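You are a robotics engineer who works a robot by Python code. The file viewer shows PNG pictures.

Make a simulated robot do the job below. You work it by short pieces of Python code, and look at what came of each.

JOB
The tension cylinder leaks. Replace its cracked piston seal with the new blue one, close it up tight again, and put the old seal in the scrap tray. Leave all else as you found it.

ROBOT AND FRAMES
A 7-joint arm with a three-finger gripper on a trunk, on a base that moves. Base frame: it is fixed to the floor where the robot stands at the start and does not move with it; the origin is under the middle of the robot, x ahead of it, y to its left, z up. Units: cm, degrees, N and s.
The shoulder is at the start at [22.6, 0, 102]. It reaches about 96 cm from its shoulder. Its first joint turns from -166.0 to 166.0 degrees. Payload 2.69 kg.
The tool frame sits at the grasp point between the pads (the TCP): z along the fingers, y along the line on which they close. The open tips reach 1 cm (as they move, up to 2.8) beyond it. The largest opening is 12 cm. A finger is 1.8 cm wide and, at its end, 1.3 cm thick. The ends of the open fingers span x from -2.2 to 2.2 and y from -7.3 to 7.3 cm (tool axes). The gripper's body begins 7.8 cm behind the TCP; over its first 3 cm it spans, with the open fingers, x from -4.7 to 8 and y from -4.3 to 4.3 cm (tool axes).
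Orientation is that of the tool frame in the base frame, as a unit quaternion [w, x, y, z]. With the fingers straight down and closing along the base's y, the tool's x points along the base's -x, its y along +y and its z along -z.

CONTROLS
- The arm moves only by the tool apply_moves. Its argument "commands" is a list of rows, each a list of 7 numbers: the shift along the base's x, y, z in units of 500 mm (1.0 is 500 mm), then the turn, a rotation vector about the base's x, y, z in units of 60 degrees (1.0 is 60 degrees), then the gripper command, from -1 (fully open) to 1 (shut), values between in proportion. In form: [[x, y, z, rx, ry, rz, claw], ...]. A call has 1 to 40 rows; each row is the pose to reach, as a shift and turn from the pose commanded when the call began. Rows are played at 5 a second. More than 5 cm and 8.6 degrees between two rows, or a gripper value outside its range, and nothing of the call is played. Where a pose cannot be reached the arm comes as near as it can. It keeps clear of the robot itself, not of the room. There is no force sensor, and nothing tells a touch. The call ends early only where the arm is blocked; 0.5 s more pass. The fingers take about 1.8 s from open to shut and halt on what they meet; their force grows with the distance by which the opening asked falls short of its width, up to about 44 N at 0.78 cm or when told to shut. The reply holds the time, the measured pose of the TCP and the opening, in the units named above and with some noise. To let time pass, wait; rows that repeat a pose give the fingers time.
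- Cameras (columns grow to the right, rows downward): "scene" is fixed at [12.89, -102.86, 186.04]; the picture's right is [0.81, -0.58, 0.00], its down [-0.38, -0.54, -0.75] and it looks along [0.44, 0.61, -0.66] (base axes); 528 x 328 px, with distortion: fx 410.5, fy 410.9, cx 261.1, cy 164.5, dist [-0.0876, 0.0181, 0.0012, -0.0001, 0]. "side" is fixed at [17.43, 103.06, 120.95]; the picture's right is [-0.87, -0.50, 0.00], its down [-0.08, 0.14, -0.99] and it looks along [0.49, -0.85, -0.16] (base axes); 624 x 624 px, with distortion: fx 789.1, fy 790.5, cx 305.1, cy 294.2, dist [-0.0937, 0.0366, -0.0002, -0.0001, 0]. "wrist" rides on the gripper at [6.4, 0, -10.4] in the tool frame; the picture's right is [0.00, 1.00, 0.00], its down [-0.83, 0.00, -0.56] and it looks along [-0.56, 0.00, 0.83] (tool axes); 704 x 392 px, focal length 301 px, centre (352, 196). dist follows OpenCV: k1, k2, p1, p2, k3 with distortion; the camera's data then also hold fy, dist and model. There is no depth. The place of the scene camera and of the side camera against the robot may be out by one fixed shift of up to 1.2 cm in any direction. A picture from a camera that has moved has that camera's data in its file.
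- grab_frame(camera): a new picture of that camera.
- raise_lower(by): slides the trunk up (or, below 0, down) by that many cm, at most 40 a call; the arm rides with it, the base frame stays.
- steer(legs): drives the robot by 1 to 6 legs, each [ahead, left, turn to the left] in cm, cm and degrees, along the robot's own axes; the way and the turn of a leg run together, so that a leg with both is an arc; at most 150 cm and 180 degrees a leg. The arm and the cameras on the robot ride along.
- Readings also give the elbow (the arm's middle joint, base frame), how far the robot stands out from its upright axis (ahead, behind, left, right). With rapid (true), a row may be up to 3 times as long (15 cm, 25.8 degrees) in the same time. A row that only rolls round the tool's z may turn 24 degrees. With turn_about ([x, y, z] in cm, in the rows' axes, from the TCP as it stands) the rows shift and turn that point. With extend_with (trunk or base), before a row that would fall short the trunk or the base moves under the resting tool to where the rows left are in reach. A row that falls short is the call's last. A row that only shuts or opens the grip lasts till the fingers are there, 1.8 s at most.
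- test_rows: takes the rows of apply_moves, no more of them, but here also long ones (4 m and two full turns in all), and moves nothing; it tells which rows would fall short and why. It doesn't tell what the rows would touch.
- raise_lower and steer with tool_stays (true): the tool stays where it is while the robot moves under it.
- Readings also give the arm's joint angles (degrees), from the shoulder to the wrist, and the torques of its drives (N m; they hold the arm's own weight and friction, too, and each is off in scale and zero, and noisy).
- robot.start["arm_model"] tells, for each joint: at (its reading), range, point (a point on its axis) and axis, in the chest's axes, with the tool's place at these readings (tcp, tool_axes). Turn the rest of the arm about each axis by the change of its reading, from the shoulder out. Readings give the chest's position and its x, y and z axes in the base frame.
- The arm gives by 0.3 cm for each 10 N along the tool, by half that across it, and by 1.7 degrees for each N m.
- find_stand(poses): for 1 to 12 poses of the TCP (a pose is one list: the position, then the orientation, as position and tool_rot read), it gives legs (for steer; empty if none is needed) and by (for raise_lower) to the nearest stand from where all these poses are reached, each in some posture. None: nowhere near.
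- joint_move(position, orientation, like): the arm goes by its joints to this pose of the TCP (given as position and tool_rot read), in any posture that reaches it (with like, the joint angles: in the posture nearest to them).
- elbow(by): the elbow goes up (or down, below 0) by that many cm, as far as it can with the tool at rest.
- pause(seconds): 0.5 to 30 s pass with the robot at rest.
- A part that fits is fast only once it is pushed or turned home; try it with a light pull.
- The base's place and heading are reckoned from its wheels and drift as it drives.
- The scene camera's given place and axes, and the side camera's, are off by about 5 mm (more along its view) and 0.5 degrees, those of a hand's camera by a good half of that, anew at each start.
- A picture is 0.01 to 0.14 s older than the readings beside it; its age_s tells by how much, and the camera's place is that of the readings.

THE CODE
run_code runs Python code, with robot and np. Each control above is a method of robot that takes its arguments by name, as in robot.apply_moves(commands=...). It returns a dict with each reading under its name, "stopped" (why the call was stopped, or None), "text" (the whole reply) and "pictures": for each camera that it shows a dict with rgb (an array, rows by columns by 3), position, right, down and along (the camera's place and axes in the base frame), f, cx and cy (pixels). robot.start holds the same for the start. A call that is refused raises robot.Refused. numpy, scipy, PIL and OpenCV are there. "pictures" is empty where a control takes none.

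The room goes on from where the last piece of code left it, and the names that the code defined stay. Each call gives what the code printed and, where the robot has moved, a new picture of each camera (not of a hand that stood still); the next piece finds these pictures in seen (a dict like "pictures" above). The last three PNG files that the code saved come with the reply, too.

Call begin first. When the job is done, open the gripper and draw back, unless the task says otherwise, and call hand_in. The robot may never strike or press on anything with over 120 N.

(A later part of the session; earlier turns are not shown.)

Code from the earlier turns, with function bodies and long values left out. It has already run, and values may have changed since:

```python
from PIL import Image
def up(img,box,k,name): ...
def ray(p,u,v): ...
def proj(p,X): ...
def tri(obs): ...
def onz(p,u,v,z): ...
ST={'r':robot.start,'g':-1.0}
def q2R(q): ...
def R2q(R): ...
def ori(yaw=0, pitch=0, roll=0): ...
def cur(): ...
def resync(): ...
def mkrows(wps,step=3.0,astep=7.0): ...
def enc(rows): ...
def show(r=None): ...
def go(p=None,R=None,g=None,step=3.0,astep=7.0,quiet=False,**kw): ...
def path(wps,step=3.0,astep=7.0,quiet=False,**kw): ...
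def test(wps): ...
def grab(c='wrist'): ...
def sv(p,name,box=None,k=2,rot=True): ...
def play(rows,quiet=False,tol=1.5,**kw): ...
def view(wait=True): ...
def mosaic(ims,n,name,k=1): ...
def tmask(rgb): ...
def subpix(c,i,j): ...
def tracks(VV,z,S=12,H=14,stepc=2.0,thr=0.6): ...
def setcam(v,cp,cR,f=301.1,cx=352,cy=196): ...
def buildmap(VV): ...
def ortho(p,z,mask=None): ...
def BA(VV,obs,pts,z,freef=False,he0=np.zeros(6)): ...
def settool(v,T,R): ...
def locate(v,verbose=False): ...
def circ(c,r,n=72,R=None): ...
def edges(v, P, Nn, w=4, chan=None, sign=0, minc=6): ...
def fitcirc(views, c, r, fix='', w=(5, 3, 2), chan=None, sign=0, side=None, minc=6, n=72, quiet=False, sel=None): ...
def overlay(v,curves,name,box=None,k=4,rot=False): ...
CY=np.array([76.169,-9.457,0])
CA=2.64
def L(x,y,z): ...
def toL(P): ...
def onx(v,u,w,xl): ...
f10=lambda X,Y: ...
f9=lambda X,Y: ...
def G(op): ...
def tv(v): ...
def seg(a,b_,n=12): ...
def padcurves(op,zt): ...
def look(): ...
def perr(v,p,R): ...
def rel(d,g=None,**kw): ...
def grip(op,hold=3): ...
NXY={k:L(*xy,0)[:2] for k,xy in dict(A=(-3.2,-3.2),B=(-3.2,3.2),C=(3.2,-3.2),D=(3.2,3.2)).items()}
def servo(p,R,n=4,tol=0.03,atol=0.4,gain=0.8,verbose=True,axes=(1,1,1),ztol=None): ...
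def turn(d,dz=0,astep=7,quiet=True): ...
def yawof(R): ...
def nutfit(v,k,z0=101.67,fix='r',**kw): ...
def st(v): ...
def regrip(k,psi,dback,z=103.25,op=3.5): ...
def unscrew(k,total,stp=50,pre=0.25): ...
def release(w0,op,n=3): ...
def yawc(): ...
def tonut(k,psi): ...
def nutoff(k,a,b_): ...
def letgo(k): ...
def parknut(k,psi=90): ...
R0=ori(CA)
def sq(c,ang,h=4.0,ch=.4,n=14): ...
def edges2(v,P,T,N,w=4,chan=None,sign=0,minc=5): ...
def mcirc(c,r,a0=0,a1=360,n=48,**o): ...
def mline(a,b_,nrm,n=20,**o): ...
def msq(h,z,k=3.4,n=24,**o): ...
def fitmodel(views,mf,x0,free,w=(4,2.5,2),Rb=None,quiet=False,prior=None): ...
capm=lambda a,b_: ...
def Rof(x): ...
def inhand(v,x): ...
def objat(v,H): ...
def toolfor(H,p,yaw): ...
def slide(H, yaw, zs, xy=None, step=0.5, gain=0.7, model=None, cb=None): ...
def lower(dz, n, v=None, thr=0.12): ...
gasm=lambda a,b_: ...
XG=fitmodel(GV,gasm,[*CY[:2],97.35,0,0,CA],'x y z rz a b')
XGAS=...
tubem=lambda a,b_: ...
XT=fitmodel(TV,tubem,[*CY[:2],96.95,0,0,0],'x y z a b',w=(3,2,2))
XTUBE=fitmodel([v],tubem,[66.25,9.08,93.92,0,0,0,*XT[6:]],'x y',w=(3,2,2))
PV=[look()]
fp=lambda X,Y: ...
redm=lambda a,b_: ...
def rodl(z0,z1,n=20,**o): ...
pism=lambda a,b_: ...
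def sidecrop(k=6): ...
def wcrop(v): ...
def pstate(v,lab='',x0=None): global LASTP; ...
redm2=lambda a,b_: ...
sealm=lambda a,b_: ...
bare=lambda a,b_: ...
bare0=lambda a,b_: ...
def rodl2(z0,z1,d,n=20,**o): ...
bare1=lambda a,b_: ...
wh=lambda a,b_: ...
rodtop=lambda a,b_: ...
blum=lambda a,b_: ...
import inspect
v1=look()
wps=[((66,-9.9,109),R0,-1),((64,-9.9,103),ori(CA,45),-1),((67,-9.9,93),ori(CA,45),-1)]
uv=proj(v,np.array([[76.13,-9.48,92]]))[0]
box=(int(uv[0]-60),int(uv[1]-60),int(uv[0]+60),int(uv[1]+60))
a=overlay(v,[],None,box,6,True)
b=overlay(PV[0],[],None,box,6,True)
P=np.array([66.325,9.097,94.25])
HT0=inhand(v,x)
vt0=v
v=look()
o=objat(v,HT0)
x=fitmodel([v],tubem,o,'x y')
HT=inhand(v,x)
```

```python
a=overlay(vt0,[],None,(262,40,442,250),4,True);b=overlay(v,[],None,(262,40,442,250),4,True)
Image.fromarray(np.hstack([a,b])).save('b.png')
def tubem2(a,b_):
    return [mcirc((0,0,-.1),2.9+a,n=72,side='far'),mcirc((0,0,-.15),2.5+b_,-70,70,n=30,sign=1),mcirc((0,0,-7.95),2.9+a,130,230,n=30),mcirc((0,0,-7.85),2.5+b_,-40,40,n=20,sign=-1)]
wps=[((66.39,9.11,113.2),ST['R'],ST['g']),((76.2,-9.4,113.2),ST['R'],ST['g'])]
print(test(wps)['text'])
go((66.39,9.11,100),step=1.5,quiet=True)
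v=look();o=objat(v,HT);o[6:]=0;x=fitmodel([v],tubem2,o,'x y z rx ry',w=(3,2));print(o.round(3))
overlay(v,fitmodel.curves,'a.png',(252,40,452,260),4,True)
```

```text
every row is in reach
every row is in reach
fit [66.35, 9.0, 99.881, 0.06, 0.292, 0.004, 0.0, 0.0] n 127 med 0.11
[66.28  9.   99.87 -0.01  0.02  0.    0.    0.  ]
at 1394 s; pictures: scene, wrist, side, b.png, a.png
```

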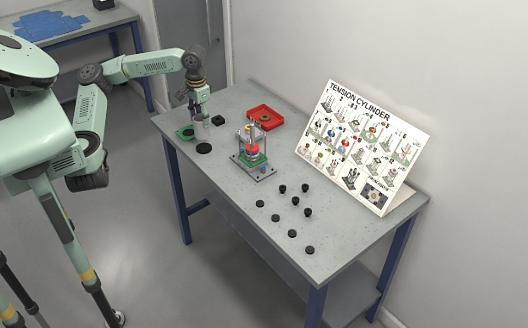

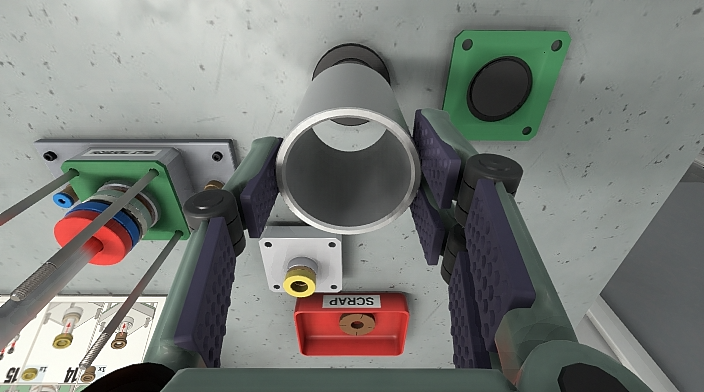

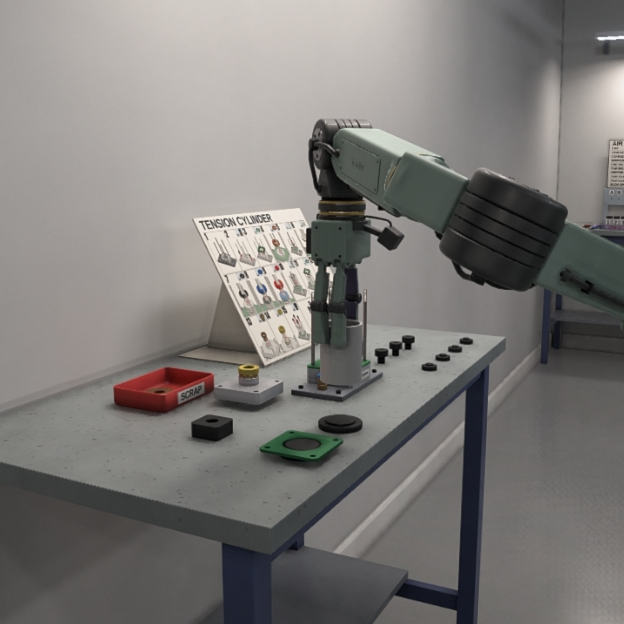

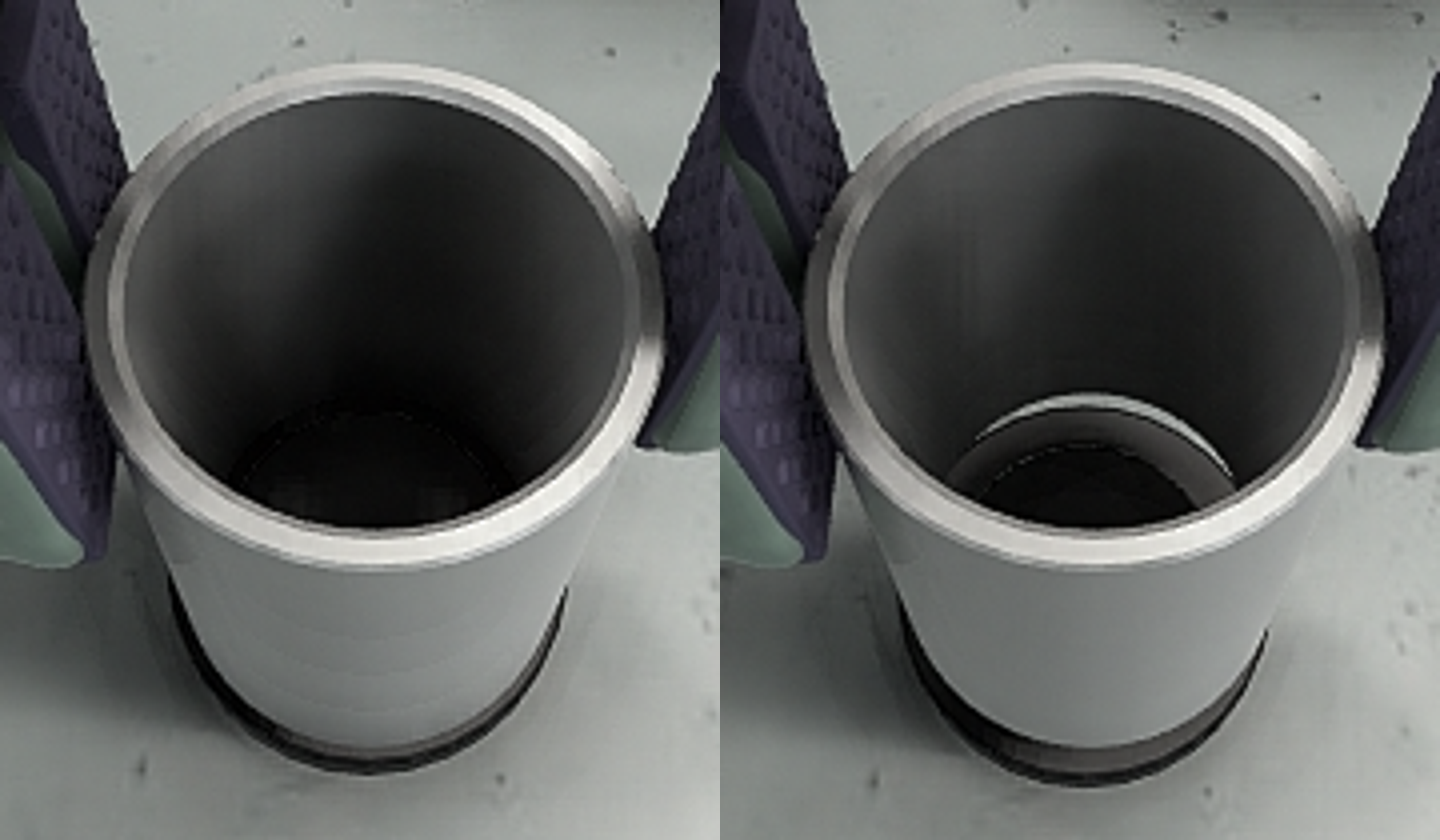

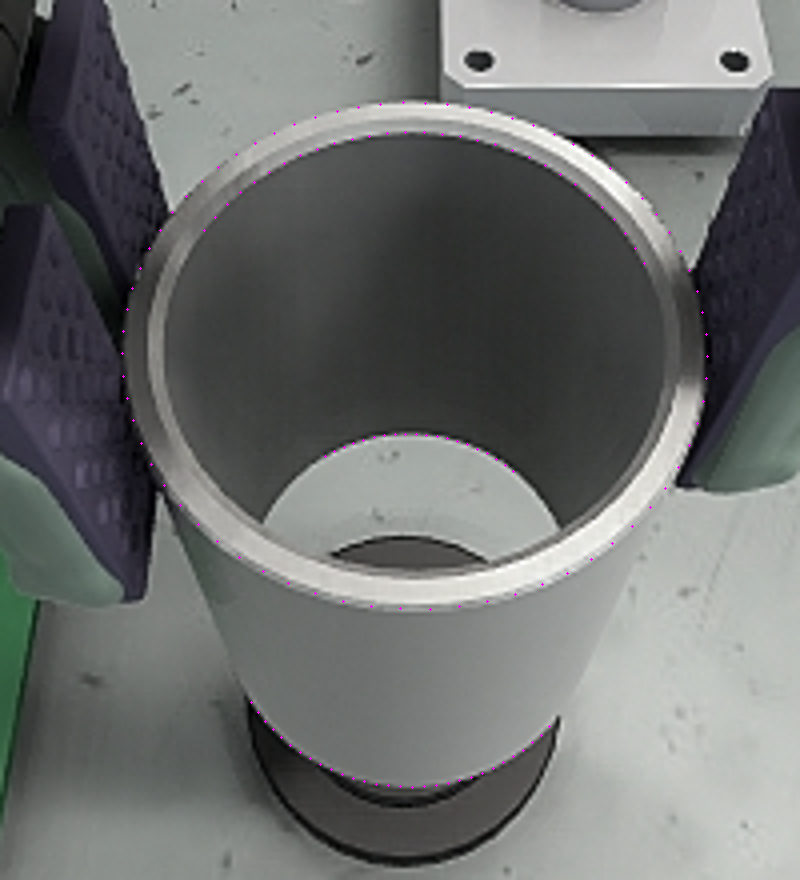

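```python
xb=x.copy();xb[:3]=x[:3]+Rof(x).apply([0,0,-8]);xb[3:5]*=.5;print(xb.round(3))
HTB=inhand(v,xb);HT=inhand(v,x);print(HTB[0])
path(wps,step=2.5)
v=look();print(objat(v,HTB).round(3))
v=slide(HTB,0,[104.5,102,99,96.5,94.8,94.2],xy=np.array([76.165,-9.47]),step=1.0)
x=fitmodel([v],tubem2,objat(v,HT),'x y z rx ry',w=(3,2))
overlay(v,fitmodel.curves,'a.png',(252,40,452,260),4,True)
```

```text
[66.31  9.01 91.88  0.03  0.15  0.    0.    0.  ]
[0.1  0.03 8.26]
t 1397.4 p [ 76.06  -9.51 113.23] err [-0.14 -0.11  0.03] ypr [ 2.52 -0.01  0.23] open 5.73 J [-29.5, 121.0, 78.5, 67.4, 64.2, 110.9, 131.6] T [-0.27, 13.92, -6.61, -3.83, -0.03, -0.02, 0.01] elb [50.65, 12.16, 122.27] stop None
[ 76.02  -9.42 105.07   0.11   0.38   0.05   0.     0.  ]
z 104.50 obj [-0.008, -0.039, -0.019] [0.11, 0.38, 0.05] lag [-0.05, -0.11, 0.12] T [-0.1  14.78 -6.72 -4.57 -0.06  0.1   0.11] 5.73
z 102.00 obj [0.042, 0.003, -0.076] [-0.19, -0.05, 0.05] lag [-0.07, -0.05, 0.04] T [ 0.57 14.81 -6.69 -4.79  0.    0.1   0.03] 5.73
z 99.00 obj [0.017, 0.042, 0.065] [-0.19, -0.05, 0.05] lag [-0.06, -0.01, 0.11] T [ 0.46 14.41 -7.13 -4.38  0.01  0.11  0.11] 5.73
z 96.50 obj [0.049, -0.025, 0.027] [-0.19, -0.06, 0.05] lag [-0.02, -0.05, 0.13] T [ 0.41 14.12 -7.23 -4.88  0.    0.1   0.05] 5.73
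z 94.80 obj [0.027, 0.009, -0.043] [-0.2, -0.06, 0.05] lag [-0.01, -0.03, 0.09] T [-0.03 14.78 -7.79 -4.5   0.06  0.12  0.12] 5.73
z 94.20 obj [-0.046, 0.07, 0.015] [-0.19, -0.06, 0.05] lag [-0.06, 0.03, 0.11] T [ 0.26 14.18 -7.8  -4.41  0.02  0.08  0.09] 5.73
fit [76.148, -9.382, 102.2, -0.142, 0.201, 0.048, 0.0, 0.0] n 113 med 0.16
at 1406 s; pictures: scene, wrist, side, a.png
```

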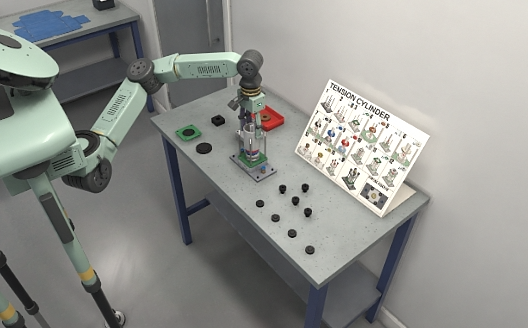

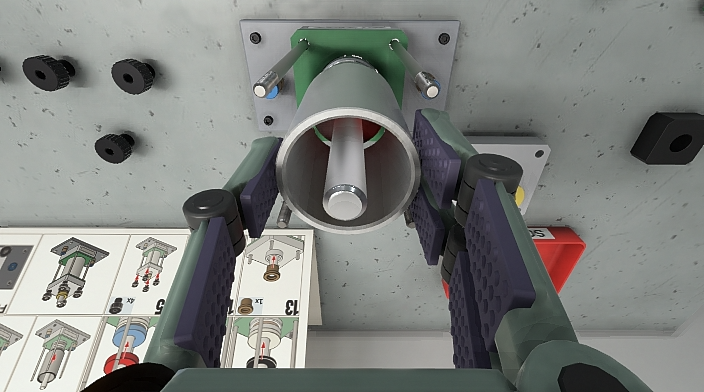

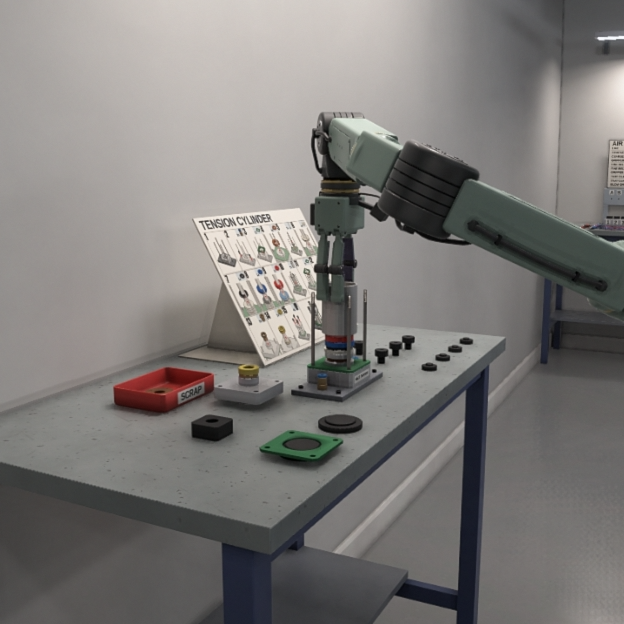

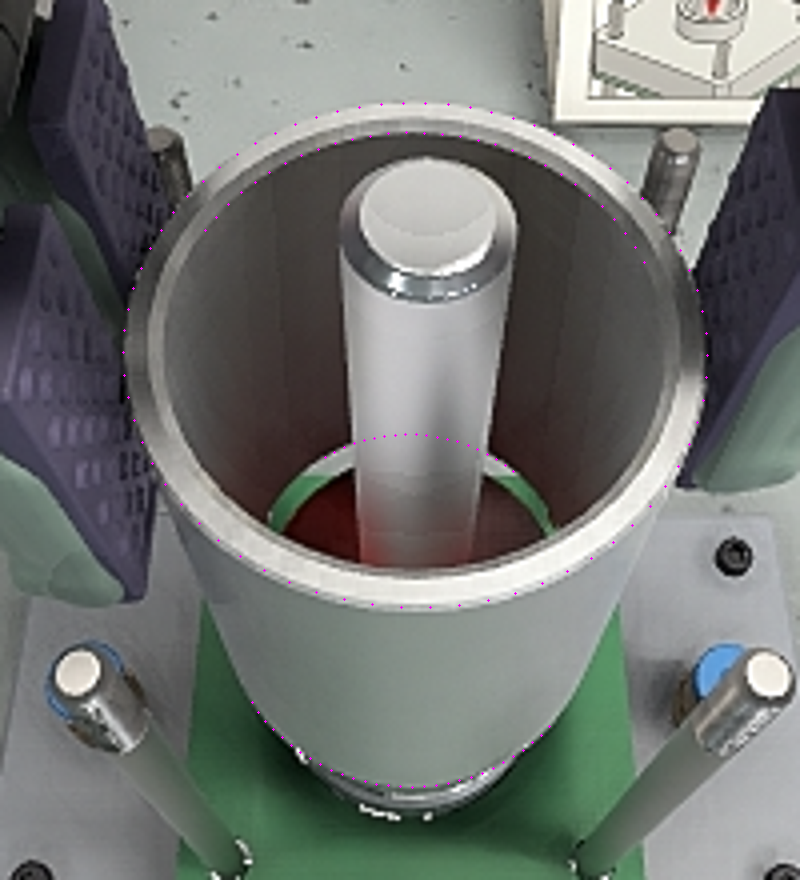

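```python
v=slide(HTB,0,[94.05,93.8,93.5,93.2,92.95,92.7,92.3,91.8,91.4,91.0,90.5,90.0,89.7],xy=np.array([76.16,-9.465]),step=.3,gain=.6)
x=fitmodel([v],tubem2,objat(v,HT),'x y z',w=(3,2));print(objat(v,HT).round(3))
overlay(v,fitmodel.curves,'a.png',(252,40,452,260),4,True)
```

```text
z 94.05 obj [0.064, 0.011, -0.048] [-0.19, -0.06, 0.05] lag [0.02, 0.02, 0.06] T [ 0.23 13.94 -7.65 -4.09  0.02  0.06  0.08] 5.73
z 93.80 obj [0.009, -0.069, 0.045] [-0.2, -0.05, 0.05] lag [0.0, -0.05, 0.1] T [ 0.39 13.95 -7.65 -4.44 -0.02  0.15  0.1 ] 5.73
z 93.50 obj [-0.059, -0.018, 0.028] [-0.2, -0.05, 0.05] lag [-0.06, -0.04, 0.13] T [-0.14 14.52 -8.09 -3.93  0.    0.07 -0.03] 5.73
z 93.20 obj [0.017, 0.049, -0.035] [-0.2, -0.05, 0.05] lag [-0.02, 0.01, 0.09] T [ 0.47 14.55 -7.7  -4.15 -0.04  0.1   0.1 ] 5.73
z 92.95 obj [-0.034, -0.035, 0.062] [-0.2, -0.05, 0.05] lag [-0.06, -0.04, 0.16] T [ 0.14 13.97 -7.75 -4.16 -0.04  0.12  0.06] 5.73
z 92.70 obj [-0.022, -0.038, 0.041] [-0.2, -0.05, 0.05] lag [-0.07, -0.07, 0.2] T [ 0.54 14.17 -7.47 -3.71  0.    0.12  0.07] 5.73
z 92.30 obj [-0.004, -0.047, -0.027] [-0.2, -0.05, 0.06] lag [-0.06, -0.1, 0.17] T [ 0.47 13.88 -7.68 -4.08 -0.06  0.11  0.08] 5.73
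z 91.80 obj [-0.044, 0.014, -0.006] [-0.2, -0.06, 0.05] lag [-0.11, -0.07, 0.16] T [ 0.02 14.25 -7.84 -3.59 -0.04  0.08  0.  ] 5.73
z 91.40 obj [-0.019, -0.005, -0.014] [-0.19, -0.05, 0.05] lag [-0.11, -0.08, 0.15] T [ 0.39 14.31 -7.4  -4.36 -0.05  0.14  0.08] 5.73
z 91.00 obj [-0.008, -0.016, 0.054] [-0.2, -0.06, 0.05] lag [-0.11, -0.09, 0.2] T [-0.32 14.38 -7.49 -4.24 -0.1   0.08  0.06] 5.73
z 90.50 obj [0.07, 0.043, -0.044] [-0.2, -0.05, 0.05] lag [-0.03, -0.04, 0.16] T [ 0.02 14.95 -8.14 -3.96 -0.01  0.17  0.11] 5.73
z 90.00 obj [-0.056, 0.017, 0.052] [-0.2, -0.05, 0.06] lag [-0.12, -0.04, 0.21] T [ 0.19 14.93 -7.42 -4.26 -0.06  0.09  0.11] 5.73
z 89.70 obj [0.0, -0.003, -0.021] [-0.2, -0.05, 0.05] lag [-0.1, -0.05, 0.19] T [ 0.26 14.39 -8.53 -3.91 -0.02  0.05  0.01] 5.73
fit [76.177, -9.448, 97.673, -0.168, 0.091, 0.051, 0.0, 0.0] n 88 med 0.12
[76.17 -9.45 97.68 -0.17  0.09  0.05  0.    0.  ]
at 1422 s; pictures: scene, wrist, side, a.png
```

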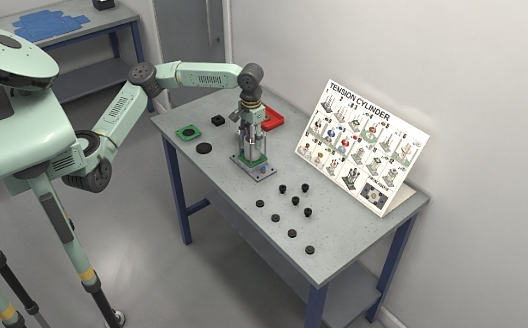

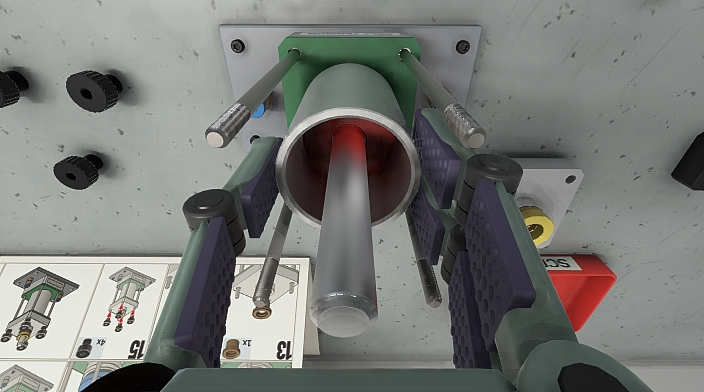

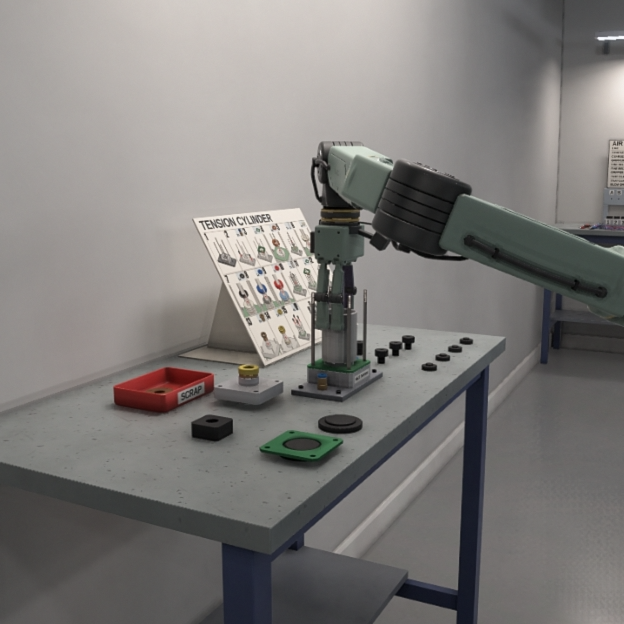

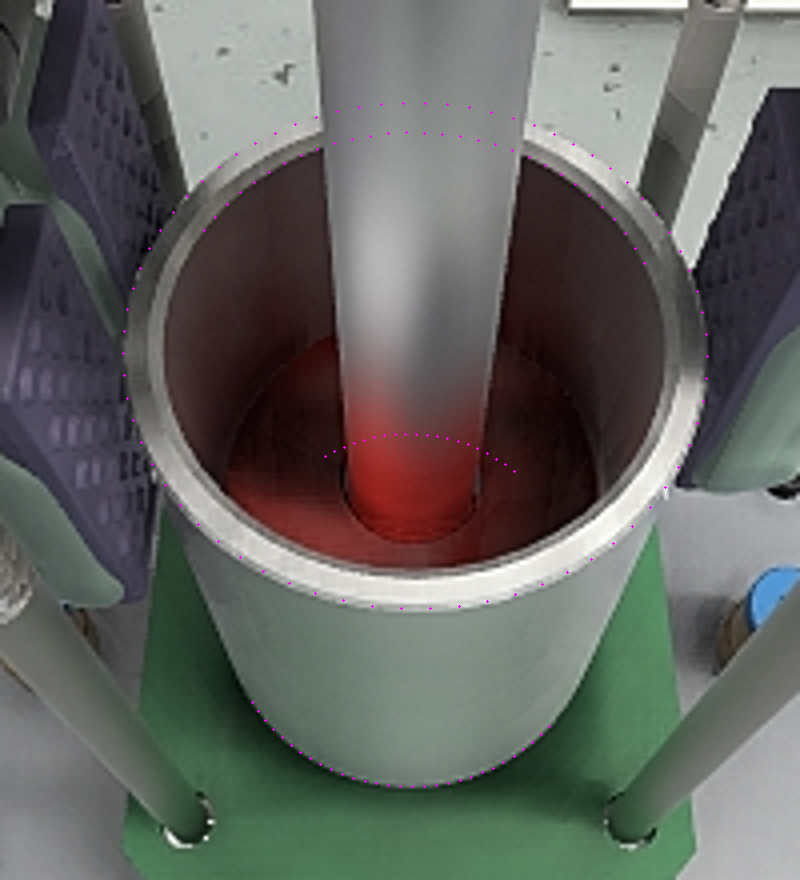

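```python
v=slide(HTB,0,[89.45,89.25,89.1],xy=np.array([76.165,-9.465]),step=.3,gain=.6)
v=lower(.1,9,v,thr=.4)
x=fitmodel([v],tubem2,objat(v,HT),'x y z',w=(3,2));print(objat(v,HT).round(3),objat(v,HTB).round(3))
overlay(v,fitmodel.curves,'a.png',(252,40,452,260),4,True)
```

```text
z 89.45 obj [0.005, -0.011, 0.004] [-0.2, -0.05, 0.05] lag [-0.09, -0.06, 0.2] T [ 0.26 14.2  -8.28 -3.71 -0.01  0.13  0.09] 5.73
z 89.25 obj [0.054, 0.013, -0.048] [-0.2, -0.07, 0.04] lag [-0.04, -0.04, 0.15] T [ 0.5  14.29 -8.18 -3.74  0.01  0.16  0.05] 5.73
z 89.10 obj [0.009, -0.074, 0.002] [-0.18, -0.07, 0.04] lag [-0.05, -0.13, 0.15] T [-0.2  14.   -7.88 -4.   -0.03  0.12  0.08] 5.73
  z 97.312 lag 0.046 [-0.05 14.04 -8.56 -3.47 -0.03  0.04  0.08] 205
  z 97.296 lag 0.130 [ 0.39 13.39 -6.44 -3.26 -0.03  0.17  0.01] 204
  z 97.296 lag 0.230 [ 0.58 12.54 -6.02 -3.25 -0.18  0.18  0.07] 203
  z 97.293 lag 0.327 [ 0.14 11.9  -5.72 -2.52 -0.18  0.26  0.09] 204
  z 97.303 lag 0.437 [ 0.34 10.99 -4.63 -1.65 -0.37  0.56  0.04] 203
fit [76.152, -9.515, 97.034, -0.142, -0.146, 0.026, 0.0, 0.0] n 90 med 0.14
[76.15 -9.51 97.04 -0.14 -0.15  0.03  0.    0.  ] [76.17 -9.53 89.04 -0.17 -0.29  0.03  0.    0.  ]
at 1430 s; pictures: scene, wrist, side, a.png
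```

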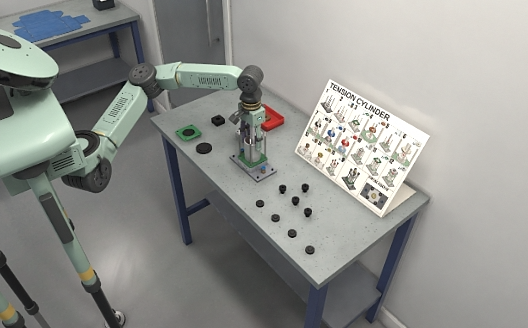

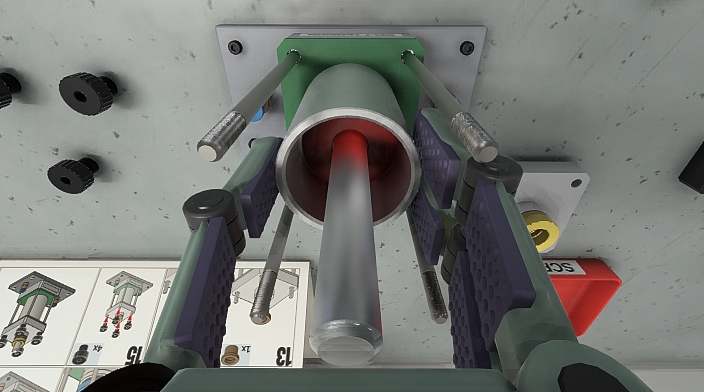

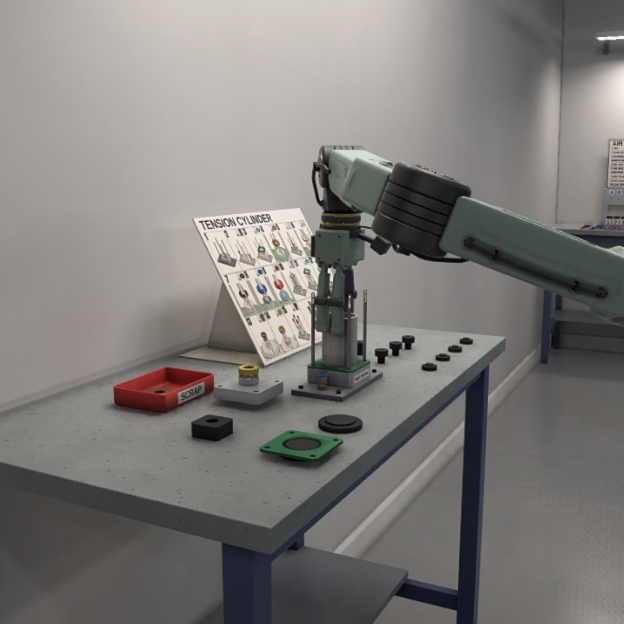

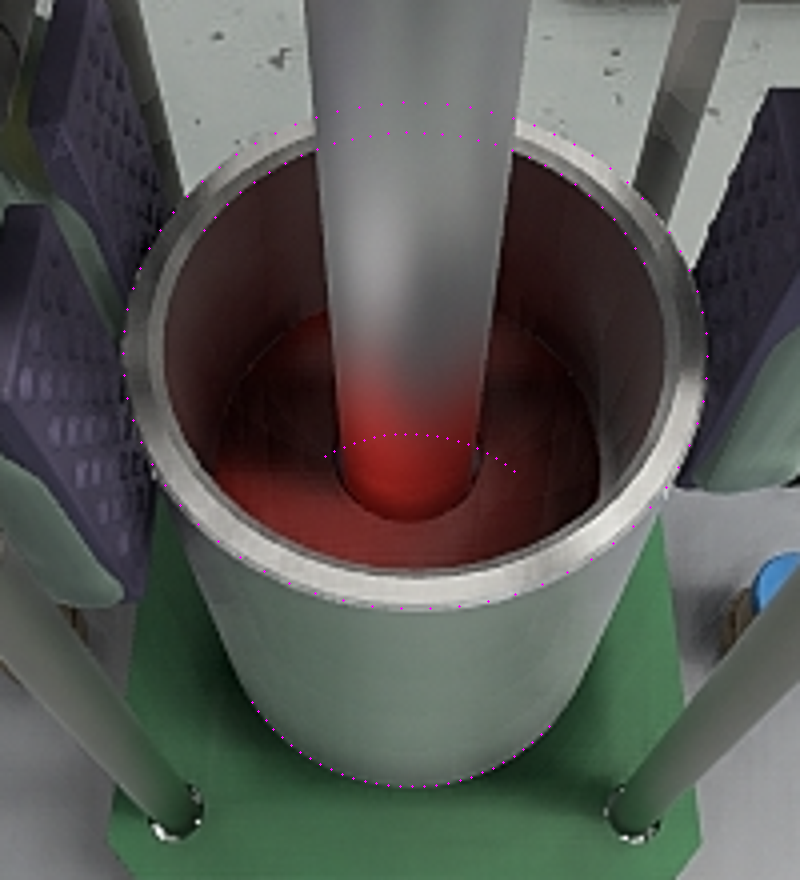

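```python
rel((0,0,.5),step=.25,quiet=True);v=look();print(objat(v,HTB).round(3))
v=slide(HTB,0,[89.12,89.08],xy=np.array([76.165,-9.46]),step=.3,gain=.6)
v=lower(.1,4,v,thr=.15);print(objat(v,HTB).round(3))
rel((0,0,.1),quiet=True)
release(5.8,7.0,4)
v=look();st(v);x=fitmodel([v],tubem2,np.r_[76.16,-9.47,97.03,0,0,0,0,0],'x y z',w=(3,2))
rel((0,0,3),step=1,quiet=True);v=look();x=fitmodel([v],tubem2,np.r_[76.16,-9.47,97.03,0,0,0,0,0],'x y',w=(3,2));x=fitmodel([v],tubem,XT,'x y')
go((*ST['p'][:2],108),step=2)
v=look();xr=fitmodel([v],rodtop,[76.13,-9.48,103.9,0,0,0],'x y');x=fitmodel([v],tubem,XT,'x y')
overlay(v,fitmodel.curves,'a.png',(252,20,452,200),4,True)
```

```text
[76.17 -9.53 89.08 -0.19 -0.05  0.06  0.    0.  ]
z 89.12 obj [0.074, 0.003, 0.027] [-0.2, -0.05, 0.05] lag [0.02, -0.09, 0.16] T [ 0.14 14.7  -8.11 -3.55 -0.04  0.14  0.05] 5.73
z 89.08 obj [-0.043, -0.006, -0.041] [-0.2, -0.07, 0.03] lag [-0.05, -0.09, 0.12] T [ 0.33 13.26 -7.86 -4.11  0.15  0.12  0.17] 5.73
  z 97.300 lag 0.096 [ 0.18 13.54 -7.7  -3.91  0.04  0.13  0.1 ] 202
  z 97.297 lag 0.193 [-0.06 13.78 -6.99 -3.57  0.    0.1   0.06] 206
[76.14 -9.44 89.03 -0.09 -0.06  0.04  0.    0.  ]
tp [76.16 -9.44 97.29] cmd [76.21 -9.36 97.08] ypr [ 2.46 -0.43 -0.09] cyaw 2.5 T [ 0.06 13.8  -7.71 -3.63 -0.01  0.1   0.09] op 7.05
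fit [76.135, -9.441, 97.05, 0.0, 0.0, 0.0, 0.0, 0.0] n 89 med 0.14
fit [76.139, -9.446, 97.03, 0.0, 0.0, 0.0, 0.0, 0.0] n 87 med 0.09
fit [76.127, -9.453, 96.971, 0.0, 0.0, 0.0, -0.028, 0.109] n 63 med 0.17
t 1439.8 p [ 76.16  -9.43 108.1 ] err [-0.05 -0.07  0.1 ] ypr [ 2.52 -0.34 -0.12] open 7.05 J [-32.9, 117.0, 79.1, 75.8, 65.7, 105.6, 128.5] T [0.37, 13.75, -6.45, -4.06, -0.06, 0.18, 0.04] elb [50.92, 14.2, 120.18] stop None
fit [76.159, -9.476, 103.9, 0.0, 0.0, 0.0, 0.0, 0.0] n 54 med 0.17
fit [76.139, -9.446, 96.971, 0.0, 0.0, 0.0, -0.028, 0.109] n 70 med 0.22
at 1440 s; pictures: scene, wrist, side, a.png
```

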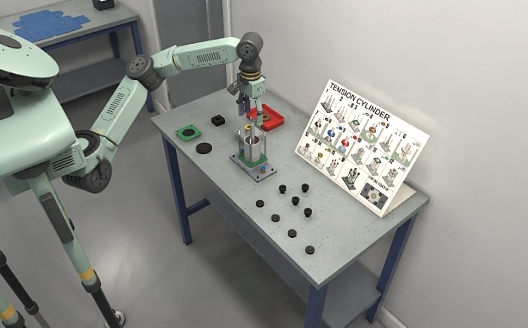

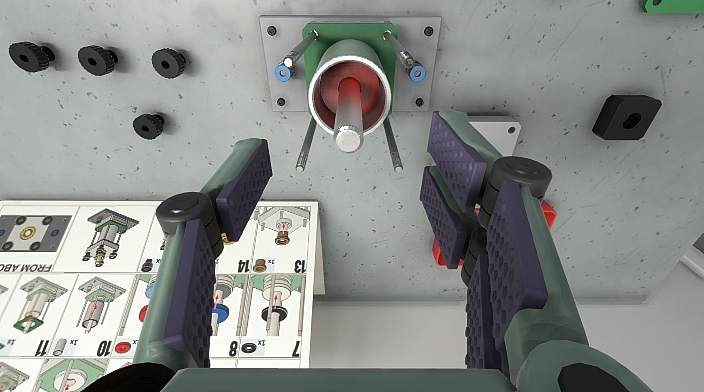

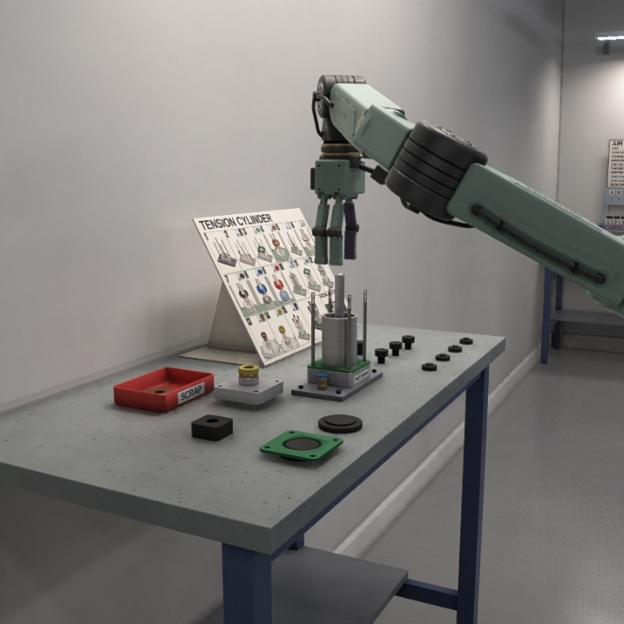

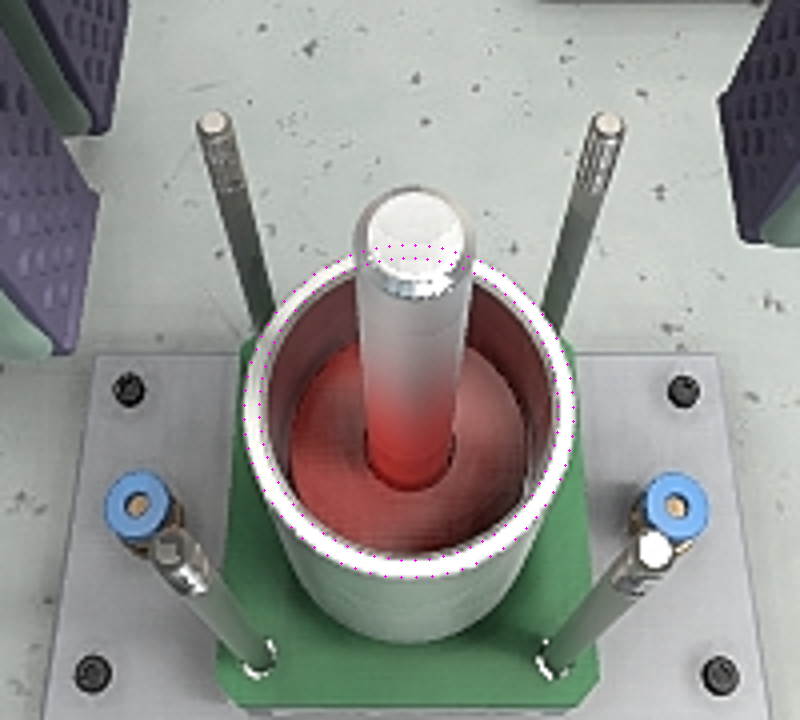

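```python
RG=ori(XGAS[5])
path([((68,8,108),R0,G(9.4)),((XGAS[0],XGAS[1],100),RG,G(9.4)),((XGAS[0],XGAS[1],91),RG,G(9.4))],step=2.5)
v=look();x=fitmodel([v],gasm,XGAS,'x y z rz');x2=fitmodel([v],gasm,XGAS,'x y z rx ry rz')
overlay(v,fitmodel.curves,'a.png',(232,30,472,250),4,True)
```

```text
t 1444.5 p [65.85 20.42 91.07] err [ 0.01 -0.13  0.07] ypr [ 2.41  0.12 -0.34] open 9.43 J [-78.8, 98.1, 79.4, 105.4, 79.0, 97.8, 149.4] T [-0.36, 12.79, -8.23, -1.86, 0.09, 0.09, 0.13] elb [32.9, 34.15, 109.3] stop None
fit [65.842, 20.555, 86.296, -0.027, 0.365, 2.254, 0.005, -0.02] n 144 med 0.14
fit [65.847, 20.555, 86.29, 0.052, -0.226, 2.253, 0.005, -0.02] n 144 med 0.1
at 1445 s; pictures: scene, wrist, side, a.png
```

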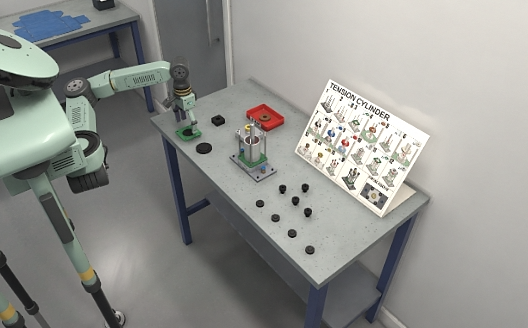

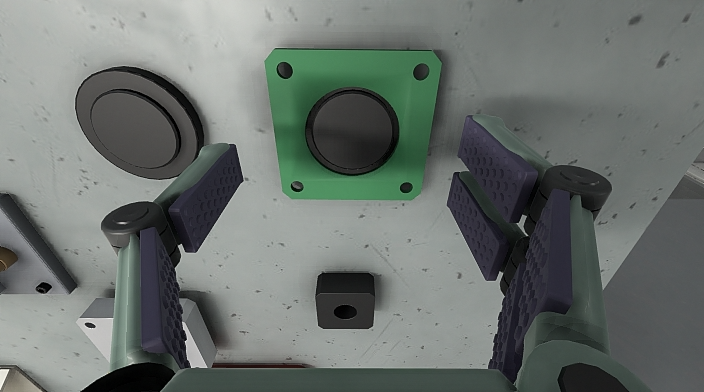

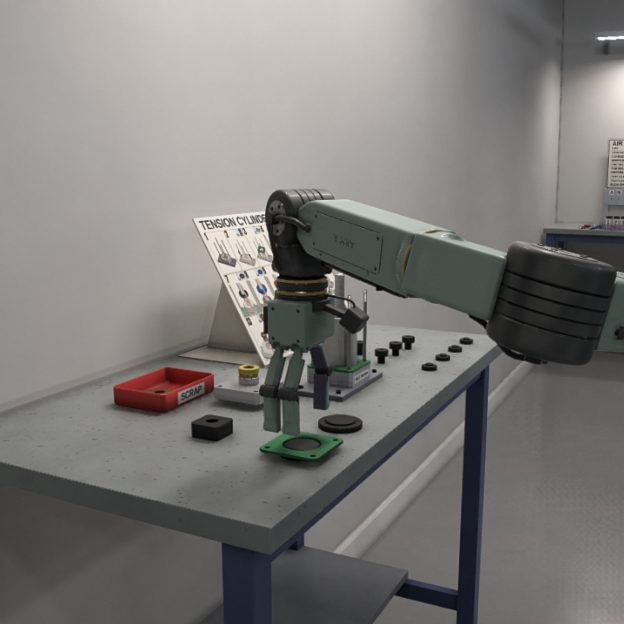

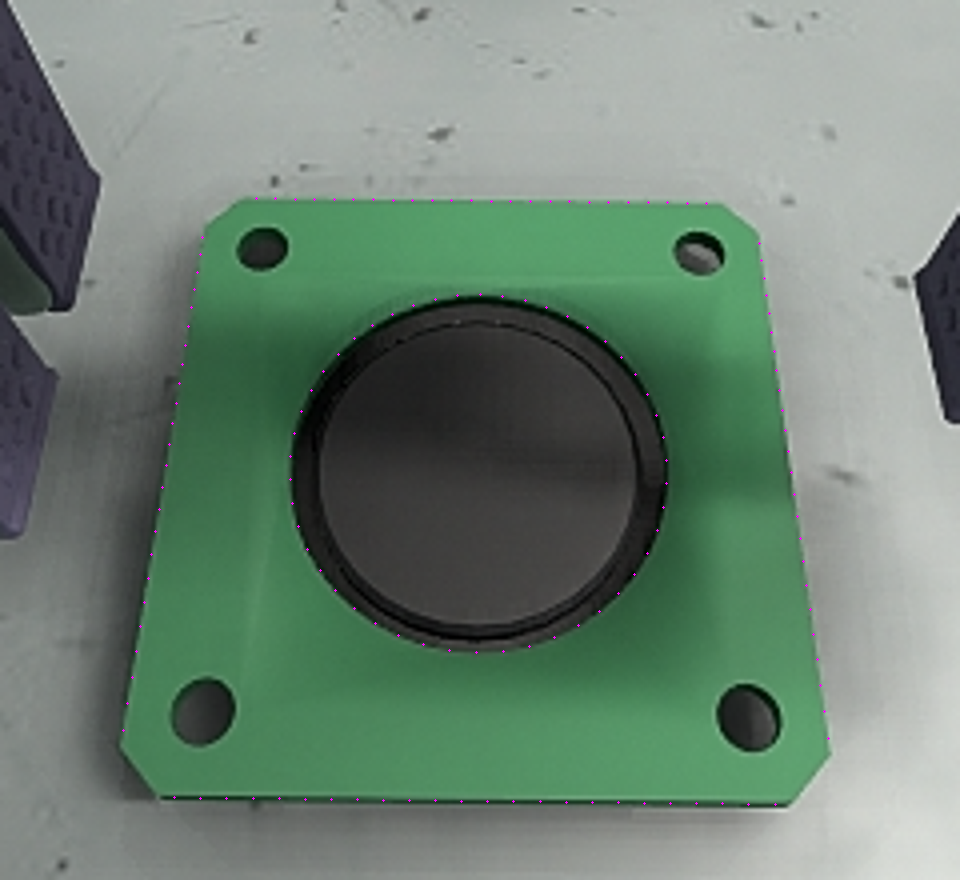

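```python
XGAS=x.copy();XGAS[3:5]=0
P=np.array([XGAS[0],XGAS[1],87.87])
go((P[0],P[1]+.1,88.4),RG,step=1,quiet=True)
v=servo(P,RG,tol=.05,atol=.25,ztol=.08,n=5)
print(grip(8.45,3),grip(7.85,5))
v=look();st(v);x=fitmodel([v],gasm,XGAS,'x y z rz');HG0=inhand(v,x);print(HG0[0])
rel((0,0,1.5),step=.4,quiet=True)
v=look();st(v);o=objat(v,HG0);o[6:]=XG[6:];print(o.round(3));x=fitmodel([v],gasm,o,'x y z rz');x2=fitmodel([v],gasm,x,'x y z rx ry rz')
HG=inhand(v,x);print(HG[0])
overlay(v,fitmodel.curves,'a.png',(222,40,482,280),4,True)
```

```text
servo 2 [0.005, 0.003, -0.045] [0.22, 0.03, -0.22] 71
8.46 8.2
tp [65.84 20.56 87.93] cmd [65.81 20.59 87.74] ypr [ 2.47 -0.02 -0.19] cyaw 2.3 T [ 0.14 12.17 -8.31 -1.61  0.    0.1   0.04] op 8.2
fit [65.855, 20.527, 86.319, 0.0, 0.0, 2.452, 0.005, -0.02] n 143 med 0.19
[-0.02 -0.03  1.61]
tp [65.78 20.48 89.39] cmd [65.81 20.59 89.24] ypr [ 2.48 -0.02 -0.2 ] cyaw 2.3 T [-0.14 12.03 -8.05 -1.82 -0.09  0.18  0.1 ] op 8.2
[65.8  20.45 87.78 -0.01  0.    2.46  0.01 -0.02]
fit [65.789, 20.451, 87.776, -0.012, 0.004, 2.488, 0.005, -0.02] n 143 med 0.21
fit [65.793, 20.456, 87.771, -0.206, -0.33, 2.516, 0.005, -0.02] n 143 med 0.15
[-0.01 -0.03  1.61]
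at 1453 s; pictures: scene, wrist, side, a.png
```

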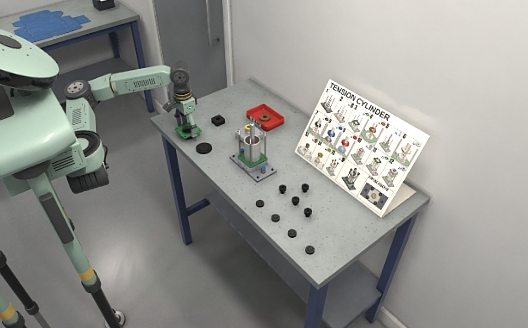

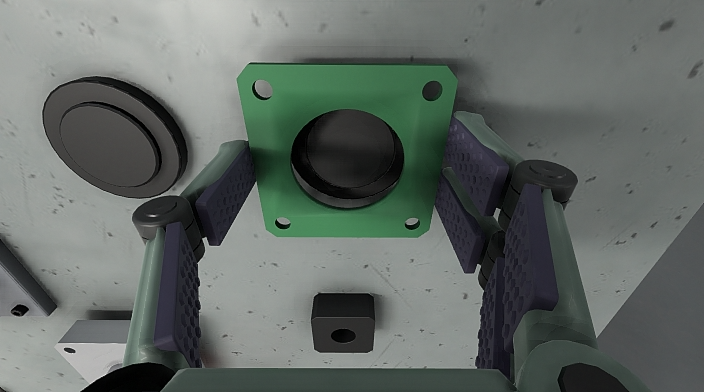

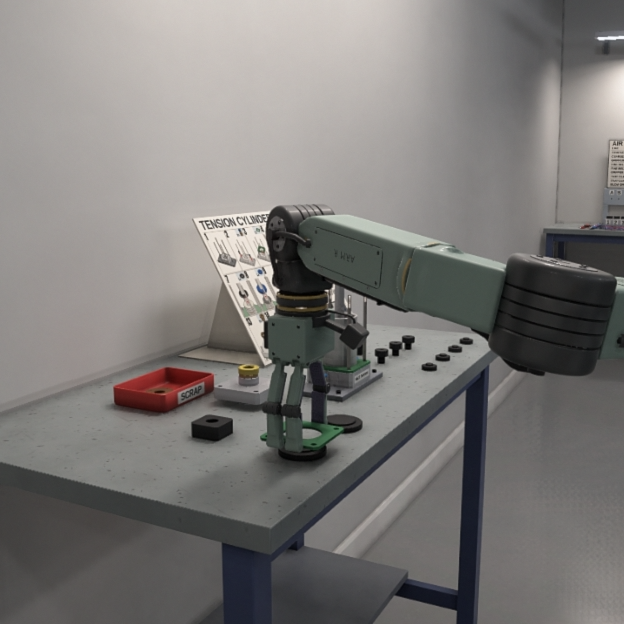

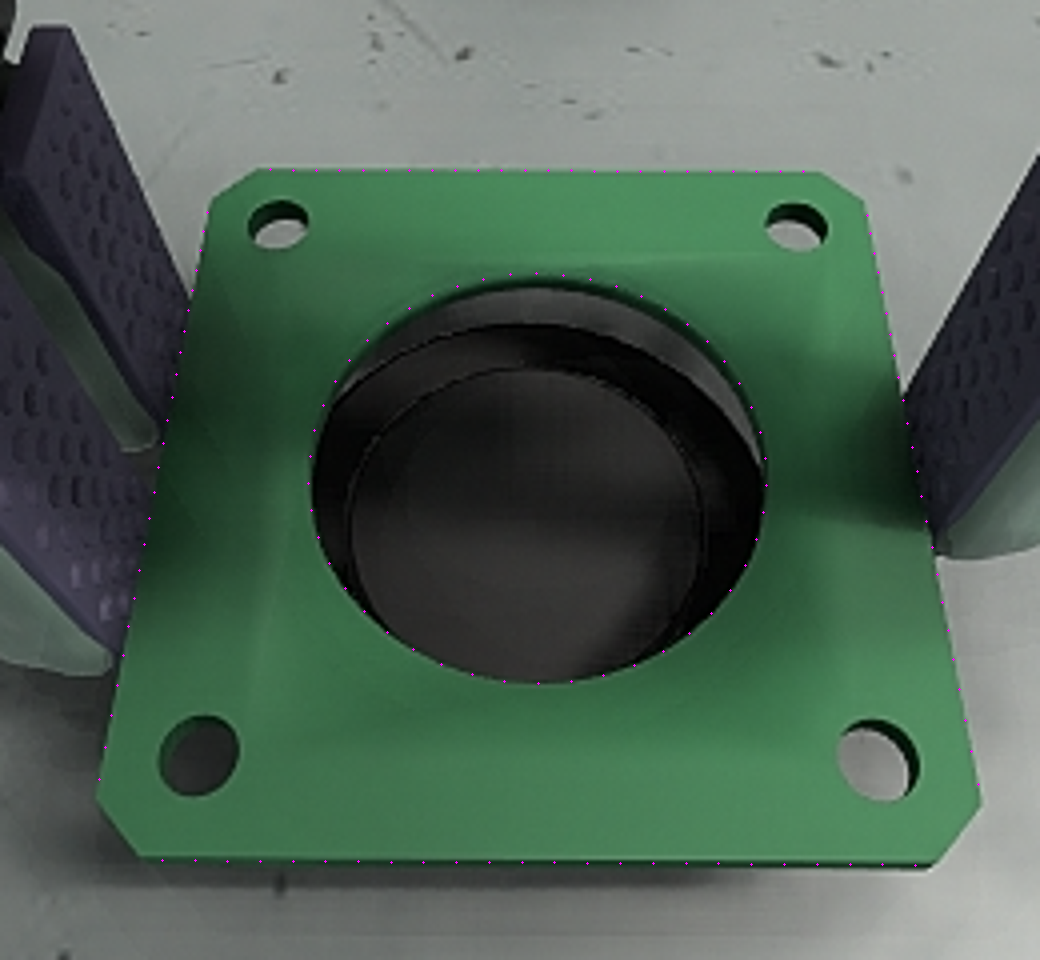

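```python
pt,Rt=toolfor(HG,[CY[0],CY[1],106.5],CA);print(pt)
path([((65.8,20.5,100),ST['R'],ST['g']),((68,10,108.5),Rt,ST['g']),((pt[0],pt[1],108.5),Rt,ST['g']),((pt[0],pt[1],104.5),Rt,ST['g'],1.0)],step=2.5)
v=look();o=objat(v,HG);o[6:]=XG[6:];print(o.round(3));x=fitmodel([v],gasm,o,'x y z rz');x2=fitmodel([v],gasm,x,'x y z rx ry rz')
HG=inhand(v,x);print(HG[0])
v=slide(HG,CA,[102.3,102.0,101.8],step=.4)
o=objat(v,HG)
holes=[o[:3]+Rof(o).apply(circ(np.array([sx*3.2,sy*3.2,0]),.37,16)) for sx in(-1,1) for sy in(-1,1)]
tips=[circ(np.r_[NXY[k],101.15],.2,10) for k in 'ABCD']
overlay(v,holes+tips,'a.png',(222,40,482,280),5,True)
```

```text
[ 76.16  -9.43 108.11]
t 1458.4 p [ 76.11  -9.56 104.67] err [-0.05 -0.13  0.17] ypr [ 2.52  0.24 -0.45] open 8.2 J [-34.2, 114.6, 80.8, 79.7, 66.3, 102.3, 127.2] T [0.45, 13.43, -7.02, -3.91, 0.1, -0.04, 0.06] elb [51.3, 15.37, 118.95] stop None
[ 76.11  -9.57 103.03  -0.32   0.25   2.48   0.01  -0.02]
fit [76.108, -9.569, 103.034, -0.322, 0.254, 2.405, 0.005, -0.02] n 144 med 0.24
fit [76.109, -9.565, 103.029, -0.482, -0.086, 2.444, 0.005, -0.02] n 143 med 0.18
[-0.01 -0.03  1.61]
z 102.30 obj [-0.021, -0.01, -0.086] [-0.07, 0.12, 0.07] lag [-0.06, -0.09, 0.07] T [ 0.27 13.81 -7.15 -4.37 -0.05  0.07  0.11] 8.2
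z 102.00 obj [-0.018, -0.005, 0.001] [-0.07, 0.11, 0.07] lag [-0.07, -0.09, 0.07] T [ 0.09 14.32 -7.81 -4.02 -0.05  0.11  0.02] 8.2
z 101.80 obj [-0.018, -0.005, -0.007] [-0.07, 0.11, 0.07] lag [-0.08, -0.09, 0.07] T [ 0.21 14.02 -7.17 -4.3  -0.04  0.19  0.11] 8.2
at 1463 s; pictures: scene, wrist, side, a.png
```

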